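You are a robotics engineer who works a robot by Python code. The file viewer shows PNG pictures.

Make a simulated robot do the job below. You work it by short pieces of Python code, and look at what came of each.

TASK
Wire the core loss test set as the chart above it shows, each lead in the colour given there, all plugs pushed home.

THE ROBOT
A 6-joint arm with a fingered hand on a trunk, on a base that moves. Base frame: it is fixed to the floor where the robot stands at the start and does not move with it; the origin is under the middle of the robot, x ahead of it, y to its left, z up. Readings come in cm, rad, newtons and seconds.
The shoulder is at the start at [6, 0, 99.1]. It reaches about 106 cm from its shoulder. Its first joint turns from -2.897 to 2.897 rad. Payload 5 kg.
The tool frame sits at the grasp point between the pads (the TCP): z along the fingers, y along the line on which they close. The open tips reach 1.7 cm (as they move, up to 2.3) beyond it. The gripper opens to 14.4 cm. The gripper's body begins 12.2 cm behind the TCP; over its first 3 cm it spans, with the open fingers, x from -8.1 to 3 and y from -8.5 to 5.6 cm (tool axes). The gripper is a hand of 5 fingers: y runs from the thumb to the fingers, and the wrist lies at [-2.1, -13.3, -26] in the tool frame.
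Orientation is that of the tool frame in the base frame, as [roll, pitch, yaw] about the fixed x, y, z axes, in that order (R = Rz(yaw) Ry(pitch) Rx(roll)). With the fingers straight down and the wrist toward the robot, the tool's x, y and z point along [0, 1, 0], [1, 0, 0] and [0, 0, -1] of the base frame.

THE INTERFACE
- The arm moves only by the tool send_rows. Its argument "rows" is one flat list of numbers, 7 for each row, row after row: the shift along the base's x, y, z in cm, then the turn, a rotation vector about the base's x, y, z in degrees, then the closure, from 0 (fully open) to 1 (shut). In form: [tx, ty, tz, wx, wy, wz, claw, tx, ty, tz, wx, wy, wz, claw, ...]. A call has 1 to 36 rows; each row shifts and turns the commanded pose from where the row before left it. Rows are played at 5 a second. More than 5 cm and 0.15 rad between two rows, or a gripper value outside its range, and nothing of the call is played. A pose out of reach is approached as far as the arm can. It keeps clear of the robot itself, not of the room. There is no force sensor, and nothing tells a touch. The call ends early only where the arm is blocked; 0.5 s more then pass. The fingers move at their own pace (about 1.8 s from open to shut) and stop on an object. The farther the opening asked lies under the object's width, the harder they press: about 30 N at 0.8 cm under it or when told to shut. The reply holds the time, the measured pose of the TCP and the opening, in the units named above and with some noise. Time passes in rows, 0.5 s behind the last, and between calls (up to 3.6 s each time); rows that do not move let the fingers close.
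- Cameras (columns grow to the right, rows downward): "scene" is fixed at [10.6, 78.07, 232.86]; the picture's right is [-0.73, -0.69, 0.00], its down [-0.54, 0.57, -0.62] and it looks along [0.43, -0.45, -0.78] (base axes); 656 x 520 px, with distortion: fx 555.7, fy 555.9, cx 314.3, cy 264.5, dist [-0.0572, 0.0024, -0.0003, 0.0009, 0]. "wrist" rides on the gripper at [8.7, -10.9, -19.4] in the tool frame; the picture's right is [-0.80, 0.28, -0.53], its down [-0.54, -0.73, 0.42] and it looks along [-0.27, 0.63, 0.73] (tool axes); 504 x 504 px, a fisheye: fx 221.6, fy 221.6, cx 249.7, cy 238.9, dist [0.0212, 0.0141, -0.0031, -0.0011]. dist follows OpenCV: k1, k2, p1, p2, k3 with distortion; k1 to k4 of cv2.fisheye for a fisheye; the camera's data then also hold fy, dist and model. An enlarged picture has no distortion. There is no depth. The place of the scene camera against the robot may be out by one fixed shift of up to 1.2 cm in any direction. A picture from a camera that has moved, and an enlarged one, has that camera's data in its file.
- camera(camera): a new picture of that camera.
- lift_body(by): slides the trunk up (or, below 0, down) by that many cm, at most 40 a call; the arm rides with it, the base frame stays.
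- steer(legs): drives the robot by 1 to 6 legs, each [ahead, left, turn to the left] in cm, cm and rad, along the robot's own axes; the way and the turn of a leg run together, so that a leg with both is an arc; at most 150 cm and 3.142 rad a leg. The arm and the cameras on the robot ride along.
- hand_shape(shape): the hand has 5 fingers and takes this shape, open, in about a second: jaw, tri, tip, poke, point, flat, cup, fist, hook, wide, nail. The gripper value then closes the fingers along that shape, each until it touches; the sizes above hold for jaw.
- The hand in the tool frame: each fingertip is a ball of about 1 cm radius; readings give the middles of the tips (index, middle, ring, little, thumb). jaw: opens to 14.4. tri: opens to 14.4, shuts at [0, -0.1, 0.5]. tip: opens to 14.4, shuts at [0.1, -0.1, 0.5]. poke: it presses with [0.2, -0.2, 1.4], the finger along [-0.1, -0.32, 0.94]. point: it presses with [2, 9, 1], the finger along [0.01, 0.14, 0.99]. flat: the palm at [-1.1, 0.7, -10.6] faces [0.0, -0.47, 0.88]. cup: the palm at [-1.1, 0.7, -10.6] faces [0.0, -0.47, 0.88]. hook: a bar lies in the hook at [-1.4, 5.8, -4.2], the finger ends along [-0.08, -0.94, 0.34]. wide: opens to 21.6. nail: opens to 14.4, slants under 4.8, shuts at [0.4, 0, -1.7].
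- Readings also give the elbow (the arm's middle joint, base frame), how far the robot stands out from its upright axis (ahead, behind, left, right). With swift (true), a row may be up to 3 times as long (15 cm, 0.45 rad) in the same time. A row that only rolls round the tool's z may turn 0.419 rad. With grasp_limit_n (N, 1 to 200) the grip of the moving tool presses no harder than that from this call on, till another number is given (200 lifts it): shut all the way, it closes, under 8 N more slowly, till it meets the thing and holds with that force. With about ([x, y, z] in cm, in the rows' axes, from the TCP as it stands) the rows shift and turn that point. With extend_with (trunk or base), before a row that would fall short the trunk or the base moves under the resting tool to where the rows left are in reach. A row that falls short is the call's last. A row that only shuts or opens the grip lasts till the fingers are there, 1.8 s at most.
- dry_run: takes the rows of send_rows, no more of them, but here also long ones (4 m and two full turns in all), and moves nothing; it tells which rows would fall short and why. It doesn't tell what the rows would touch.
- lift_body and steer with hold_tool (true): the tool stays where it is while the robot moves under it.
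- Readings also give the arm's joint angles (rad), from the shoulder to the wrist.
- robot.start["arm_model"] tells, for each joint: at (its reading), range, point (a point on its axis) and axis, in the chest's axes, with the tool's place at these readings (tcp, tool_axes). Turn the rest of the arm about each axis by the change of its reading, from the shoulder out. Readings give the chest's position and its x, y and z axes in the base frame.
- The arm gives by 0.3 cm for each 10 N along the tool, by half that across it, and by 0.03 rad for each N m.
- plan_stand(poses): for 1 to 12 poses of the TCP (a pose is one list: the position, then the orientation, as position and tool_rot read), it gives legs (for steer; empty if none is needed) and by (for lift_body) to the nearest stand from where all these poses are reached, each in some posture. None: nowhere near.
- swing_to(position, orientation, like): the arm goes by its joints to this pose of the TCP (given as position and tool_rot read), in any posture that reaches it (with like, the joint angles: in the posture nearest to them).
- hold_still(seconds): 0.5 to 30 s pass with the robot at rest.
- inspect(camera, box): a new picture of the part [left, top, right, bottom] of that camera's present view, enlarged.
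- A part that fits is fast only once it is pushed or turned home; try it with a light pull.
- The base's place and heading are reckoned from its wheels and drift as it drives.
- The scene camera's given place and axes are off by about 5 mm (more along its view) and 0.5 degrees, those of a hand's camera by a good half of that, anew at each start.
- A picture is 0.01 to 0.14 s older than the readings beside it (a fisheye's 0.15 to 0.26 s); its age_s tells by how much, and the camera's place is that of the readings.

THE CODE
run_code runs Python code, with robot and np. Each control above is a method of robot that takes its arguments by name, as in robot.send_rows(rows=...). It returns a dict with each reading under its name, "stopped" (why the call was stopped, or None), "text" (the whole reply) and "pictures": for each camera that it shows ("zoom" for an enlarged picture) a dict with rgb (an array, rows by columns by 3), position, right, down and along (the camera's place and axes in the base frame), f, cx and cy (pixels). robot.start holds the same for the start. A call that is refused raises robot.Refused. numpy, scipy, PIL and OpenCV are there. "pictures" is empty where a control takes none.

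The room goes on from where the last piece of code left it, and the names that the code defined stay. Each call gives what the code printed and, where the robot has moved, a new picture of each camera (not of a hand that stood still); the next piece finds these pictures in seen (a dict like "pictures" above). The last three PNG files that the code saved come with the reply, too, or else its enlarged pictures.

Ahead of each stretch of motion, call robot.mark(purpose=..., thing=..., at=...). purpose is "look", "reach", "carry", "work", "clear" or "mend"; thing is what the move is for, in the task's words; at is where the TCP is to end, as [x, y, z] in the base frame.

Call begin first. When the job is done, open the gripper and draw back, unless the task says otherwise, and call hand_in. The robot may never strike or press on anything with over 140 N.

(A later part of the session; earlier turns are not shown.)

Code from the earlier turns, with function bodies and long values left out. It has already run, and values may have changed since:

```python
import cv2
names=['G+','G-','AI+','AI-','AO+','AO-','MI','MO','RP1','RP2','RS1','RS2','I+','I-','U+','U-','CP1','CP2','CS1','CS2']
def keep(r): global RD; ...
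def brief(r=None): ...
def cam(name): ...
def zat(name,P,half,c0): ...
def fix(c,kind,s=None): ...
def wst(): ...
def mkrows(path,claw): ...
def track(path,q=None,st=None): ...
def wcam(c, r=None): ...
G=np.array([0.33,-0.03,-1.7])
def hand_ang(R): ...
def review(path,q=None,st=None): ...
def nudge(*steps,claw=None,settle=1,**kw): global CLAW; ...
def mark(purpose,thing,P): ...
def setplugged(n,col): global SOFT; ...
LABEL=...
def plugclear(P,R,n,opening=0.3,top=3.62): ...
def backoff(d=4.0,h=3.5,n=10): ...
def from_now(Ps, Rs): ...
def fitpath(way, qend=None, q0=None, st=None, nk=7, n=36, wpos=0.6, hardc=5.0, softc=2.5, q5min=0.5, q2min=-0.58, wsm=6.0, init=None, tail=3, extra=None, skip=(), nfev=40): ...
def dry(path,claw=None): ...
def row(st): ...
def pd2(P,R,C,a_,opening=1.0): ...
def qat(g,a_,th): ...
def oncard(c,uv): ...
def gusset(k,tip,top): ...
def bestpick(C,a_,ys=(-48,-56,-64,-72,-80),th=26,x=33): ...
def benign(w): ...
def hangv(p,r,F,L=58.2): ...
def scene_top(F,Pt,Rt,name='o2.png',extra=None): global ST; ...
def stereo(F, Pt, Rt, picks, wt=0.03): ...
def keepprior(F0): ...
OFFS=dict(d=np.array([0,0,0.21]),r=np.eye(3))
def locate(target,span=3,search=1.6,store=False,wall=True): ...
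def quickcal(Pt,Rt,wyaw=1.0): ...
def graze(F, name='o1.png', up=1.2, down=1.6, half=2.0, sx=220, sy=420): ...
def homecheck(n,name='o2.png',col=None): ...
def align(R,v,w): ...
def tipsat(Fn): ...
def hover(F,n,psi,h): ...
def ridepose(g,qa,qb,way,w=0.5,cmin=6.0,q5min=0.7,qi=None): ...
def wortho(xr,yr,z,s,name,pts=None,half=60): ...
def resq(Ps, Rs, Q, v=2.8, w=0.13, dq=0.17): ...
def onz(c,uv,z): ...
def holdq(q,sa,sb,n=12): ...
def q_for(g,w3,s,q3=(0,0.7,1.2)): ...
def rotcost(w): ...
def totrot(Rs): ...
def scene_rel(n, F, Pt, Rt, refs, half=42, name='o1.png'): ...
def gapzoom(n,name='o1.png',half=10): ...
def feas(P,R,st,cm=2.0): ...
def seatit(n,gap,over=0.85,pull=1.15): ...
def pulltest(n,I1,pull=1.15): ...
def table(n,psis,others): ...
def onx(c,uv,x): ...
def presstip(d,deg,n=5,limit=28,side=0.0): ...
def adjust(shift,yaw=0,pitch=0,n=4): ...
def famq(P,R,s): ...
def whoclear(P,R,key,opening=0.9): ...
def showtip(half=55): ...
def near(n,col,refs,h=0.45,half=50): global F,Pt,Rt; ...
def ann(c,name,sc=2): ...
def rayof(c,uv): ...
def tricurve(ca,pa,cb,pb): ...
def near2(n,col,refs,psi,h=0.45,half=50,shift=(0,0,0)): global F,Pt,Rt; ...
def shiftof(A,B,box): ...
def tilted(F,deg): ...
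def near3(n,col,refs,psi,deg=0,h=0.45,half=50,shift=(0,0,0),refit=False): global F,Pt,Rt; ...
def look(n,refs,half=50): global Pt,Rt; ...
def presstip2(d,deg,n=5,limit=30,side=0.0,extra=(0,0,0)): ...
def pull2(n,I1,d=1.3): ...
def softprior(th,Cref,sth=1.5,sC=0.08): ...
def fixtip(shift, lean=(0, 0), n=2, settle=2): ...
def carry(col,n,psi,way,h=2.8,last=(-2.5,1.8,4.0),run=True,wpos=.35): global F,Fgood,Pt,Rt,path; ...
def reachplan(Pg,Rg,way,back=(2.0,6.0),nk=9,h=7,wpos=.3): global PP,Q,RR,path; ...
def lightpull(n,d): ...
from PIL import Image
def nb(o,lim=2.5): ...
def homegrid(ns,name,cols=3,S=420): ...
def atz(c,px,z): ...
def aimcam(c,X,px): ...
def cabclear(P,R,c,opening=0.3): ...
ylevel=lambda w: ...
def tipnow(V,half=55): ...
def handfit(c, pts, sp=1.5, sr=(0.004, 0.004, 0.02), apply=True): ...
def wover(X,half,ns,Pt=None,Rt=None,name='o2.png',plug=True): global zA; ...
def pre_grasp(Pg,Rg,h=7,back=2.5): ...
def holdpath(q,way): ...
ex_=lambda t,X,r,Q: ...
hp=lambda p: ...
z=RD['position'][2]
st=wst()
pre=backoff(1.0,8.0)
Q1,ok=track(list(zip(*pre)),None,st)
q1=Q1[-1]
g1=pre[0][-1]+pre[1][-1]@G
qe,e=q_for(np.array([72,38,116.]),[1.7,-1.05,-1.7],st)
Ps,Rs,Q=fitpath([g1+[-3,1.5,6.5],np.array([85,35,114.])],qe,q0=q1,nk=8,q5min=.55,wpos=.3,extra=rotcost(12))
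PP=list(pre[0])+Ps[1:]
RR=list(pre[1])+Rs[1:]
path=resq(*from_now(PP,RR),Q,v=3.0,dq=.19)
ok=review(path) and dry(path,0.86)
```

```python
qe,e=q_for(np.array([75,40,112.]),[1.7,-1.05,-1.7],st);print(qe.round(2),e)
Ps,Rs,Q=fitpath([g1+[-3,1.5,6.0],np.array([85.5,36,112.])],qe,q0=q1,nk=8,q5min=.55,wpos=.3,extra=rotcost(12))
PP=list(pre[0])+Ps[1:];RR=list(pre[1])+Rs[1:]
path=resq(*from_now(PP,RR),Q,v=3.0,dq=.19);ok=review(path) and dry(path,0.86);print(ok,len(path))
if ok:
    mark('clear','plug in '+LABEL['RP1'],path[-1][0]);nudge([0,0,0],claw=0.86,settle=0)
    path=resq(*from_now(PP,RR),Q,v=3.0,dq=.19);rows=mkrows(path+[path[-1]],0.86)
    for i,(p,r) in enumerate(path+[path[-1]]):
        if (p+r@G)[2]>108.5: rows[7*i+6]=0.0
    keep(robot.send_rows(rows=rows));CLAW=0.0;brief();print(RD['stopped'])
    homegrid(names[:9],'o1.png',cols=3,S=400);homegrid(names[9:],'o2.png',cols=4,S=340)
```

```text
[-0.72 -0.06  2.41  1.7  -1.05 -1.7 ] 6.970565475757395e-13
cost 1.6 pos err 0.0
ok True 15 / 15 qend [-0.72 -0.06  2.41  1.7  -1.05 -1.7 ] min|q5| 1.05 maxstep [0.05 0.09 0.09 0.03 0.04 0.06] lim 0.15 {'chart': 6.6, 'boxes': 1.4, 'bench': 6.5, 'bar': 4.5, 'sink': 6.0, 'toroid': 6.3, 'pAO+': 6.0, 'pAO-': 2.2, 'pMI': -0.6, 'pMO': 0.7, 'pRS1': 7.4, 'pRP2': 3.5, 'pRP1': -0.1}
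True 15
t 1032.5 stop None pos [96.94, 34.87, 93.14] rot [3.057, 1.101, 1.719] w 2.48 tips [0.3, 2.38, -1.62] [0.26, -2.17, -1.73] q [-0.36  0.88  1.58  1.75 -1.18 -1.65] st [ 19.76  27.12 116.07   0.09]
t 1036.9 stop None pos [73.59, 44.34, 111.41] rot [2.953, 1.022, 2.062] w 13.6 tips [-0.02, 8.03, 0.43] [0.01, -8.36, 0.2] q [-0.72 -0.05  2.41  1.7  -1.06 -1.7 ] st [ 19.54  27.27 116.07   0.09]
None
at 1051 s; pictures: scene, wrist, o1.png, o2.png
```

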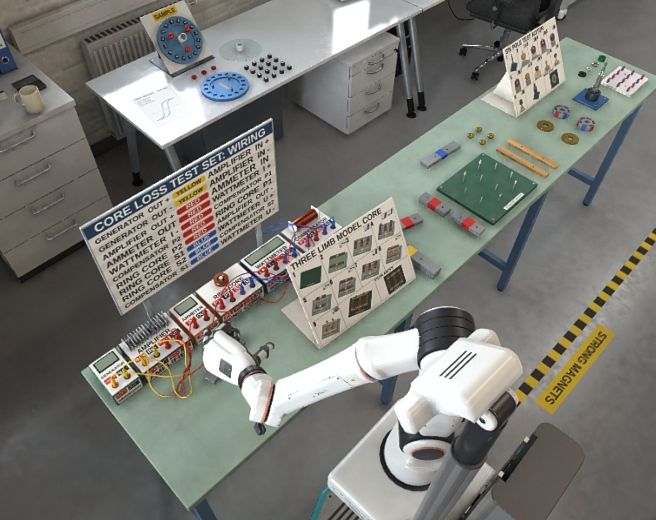

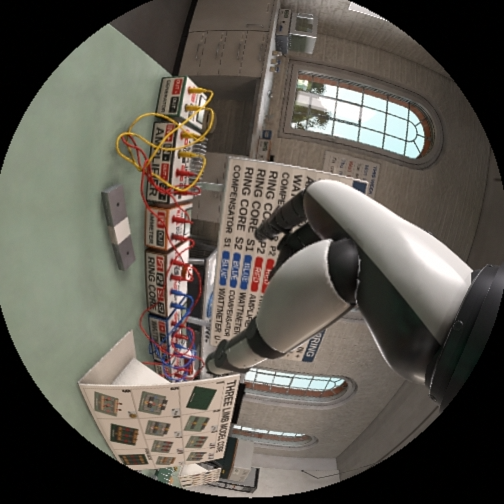

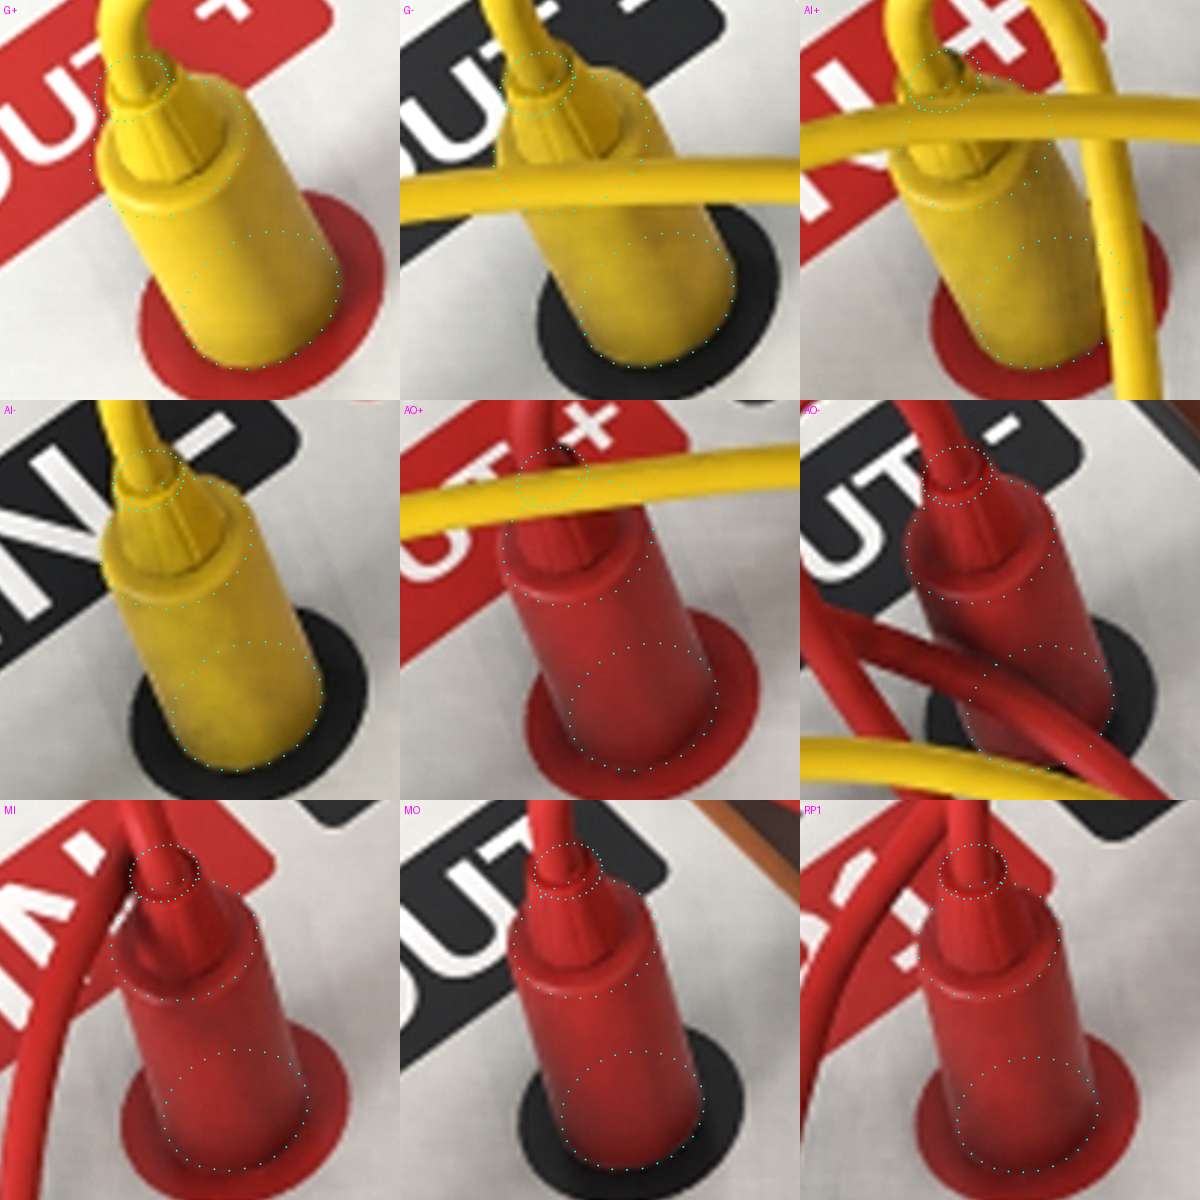

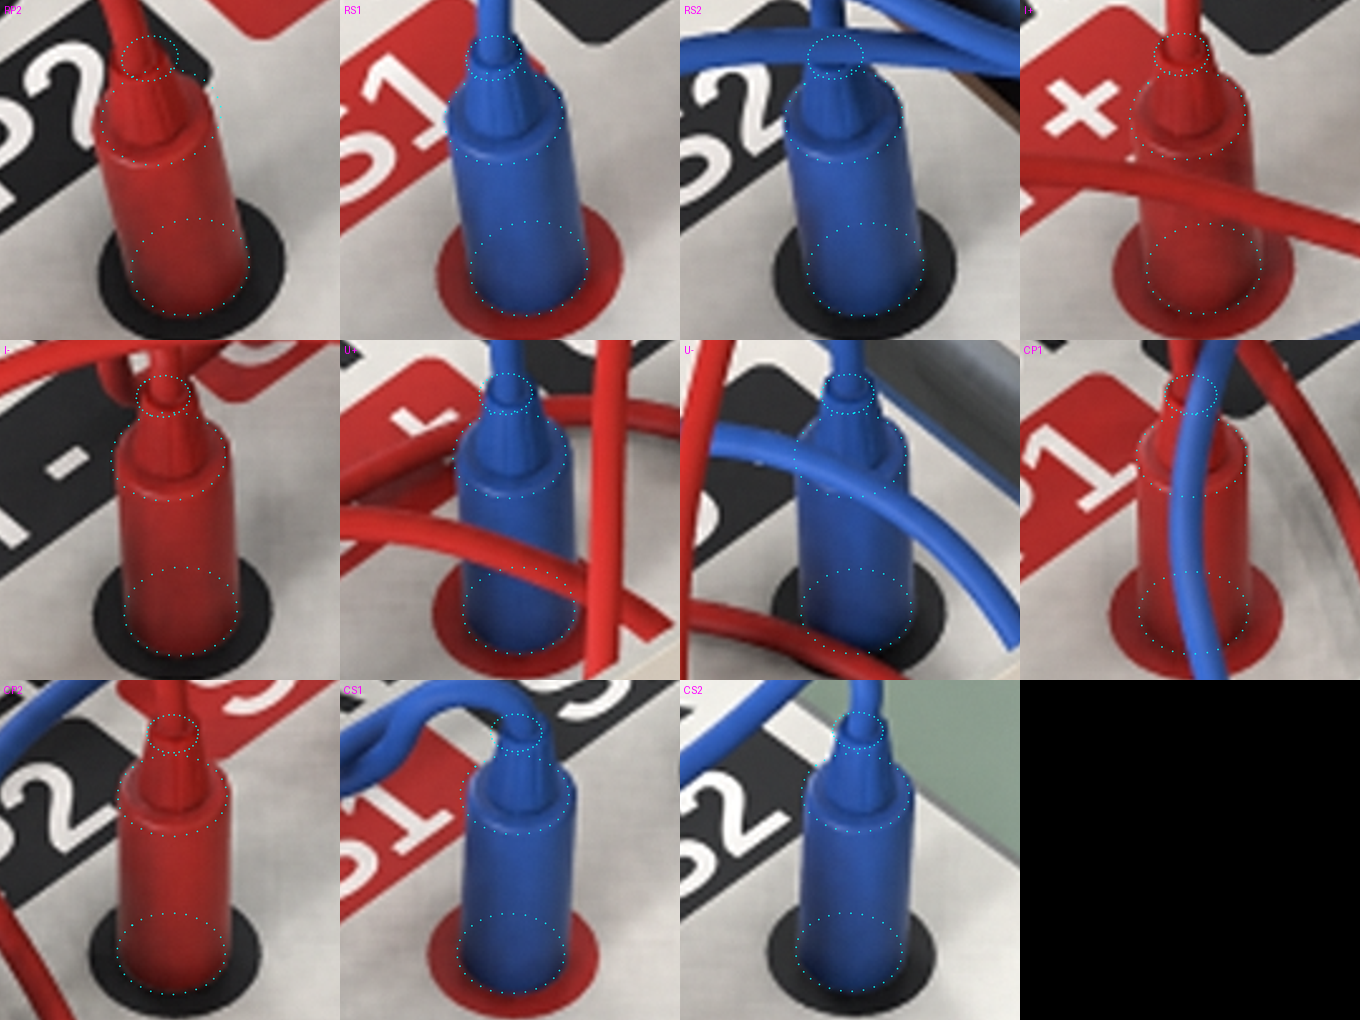

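```python
S0=fix(cam('scene'),'scene');now=S0['rgb'];st0=robot.start['pictures']['scene']['rgb']
zc=robot.inspect(camera='scene',box=[70,110,290,320])['pictures']['zoom']['rgb'];Image.fromarray(zc).resize((984,int(984*zc.shape[0]/zc.shape[1])),Image.BICUBIC).save('o1.png')
a_=cv2.GaussianBlur(now,(0,0),.8).astype(float);b_=cv2.GaussianBlur(st0,(0,0),.8).astype(float);b_*=a_[:200].mean((0,1))/b_[:200].mean((0,1))
d=np.abs(a_-b_).max(2);im=(now*0.6).astype(np.uint8);im[d>30]=(255,0,255);Image.fromarray(im).resize((1312,1040),Image.NEAREST).save('o2.png')
Wf=wcam(cam('wrist'));zz=wcam(zat('wrist',np.array([95,50,92.]),75,Wf));Image.fromarray(zz['rgb']).resize((1008,1008),Image.BICUBIC).rotate(90).save('o3.png')
```

```text
at 1056 s; pictures: o1.png, o2.png, o3.png
```

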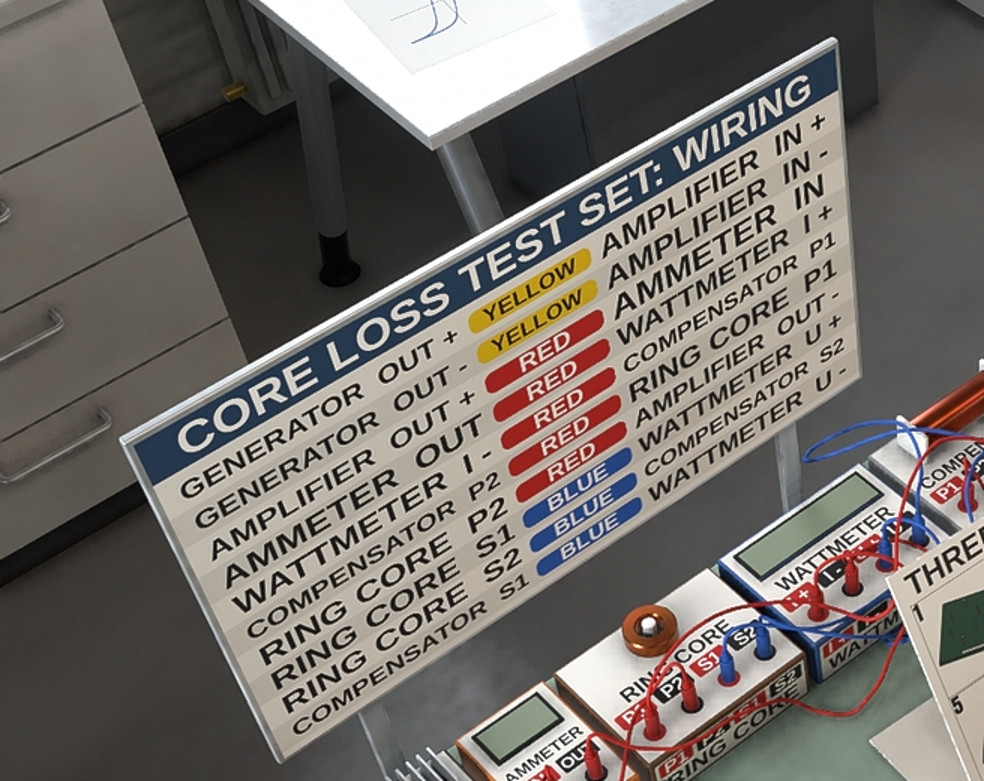

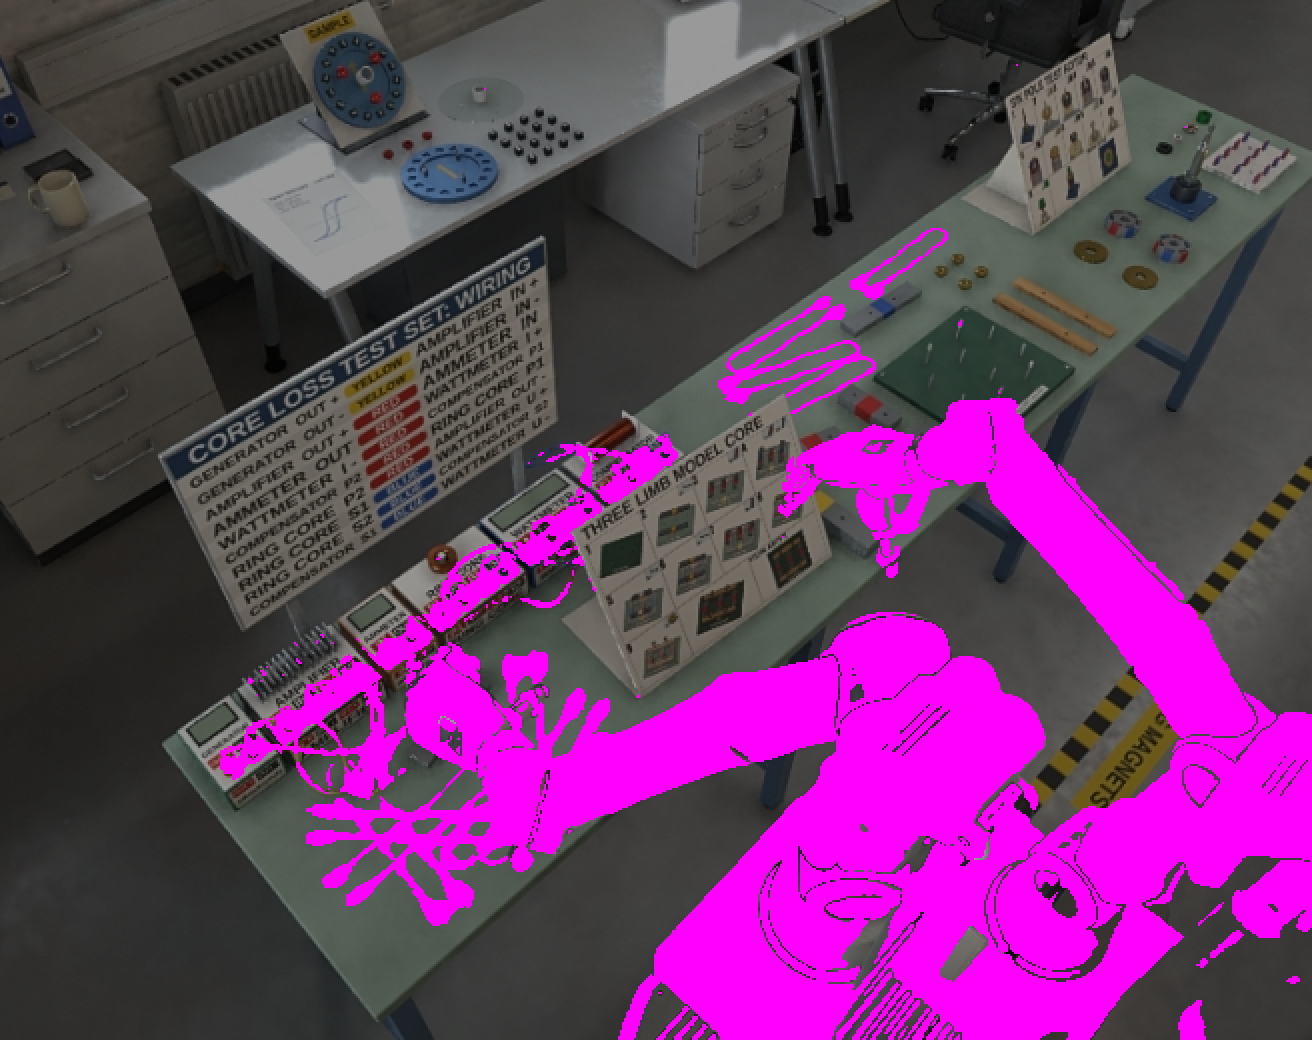

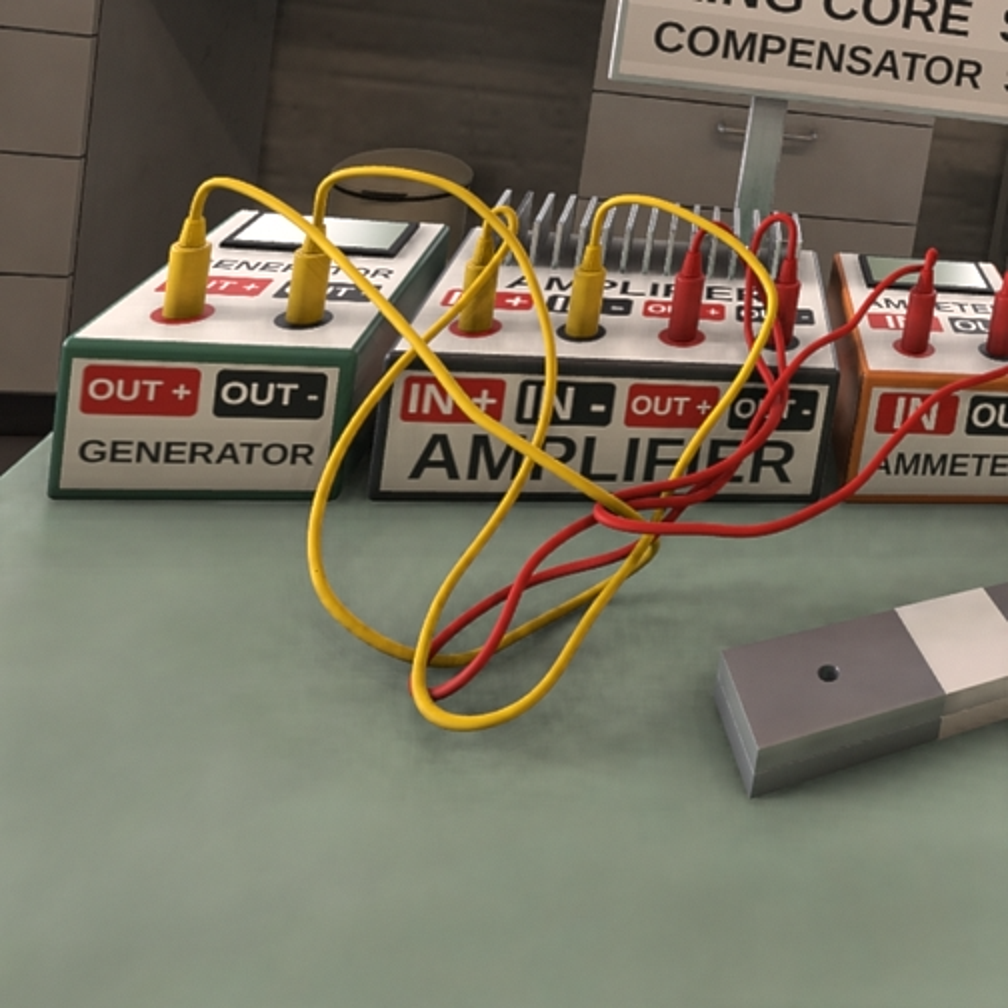

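Request:
hand_in()

```text
Handed in.
```

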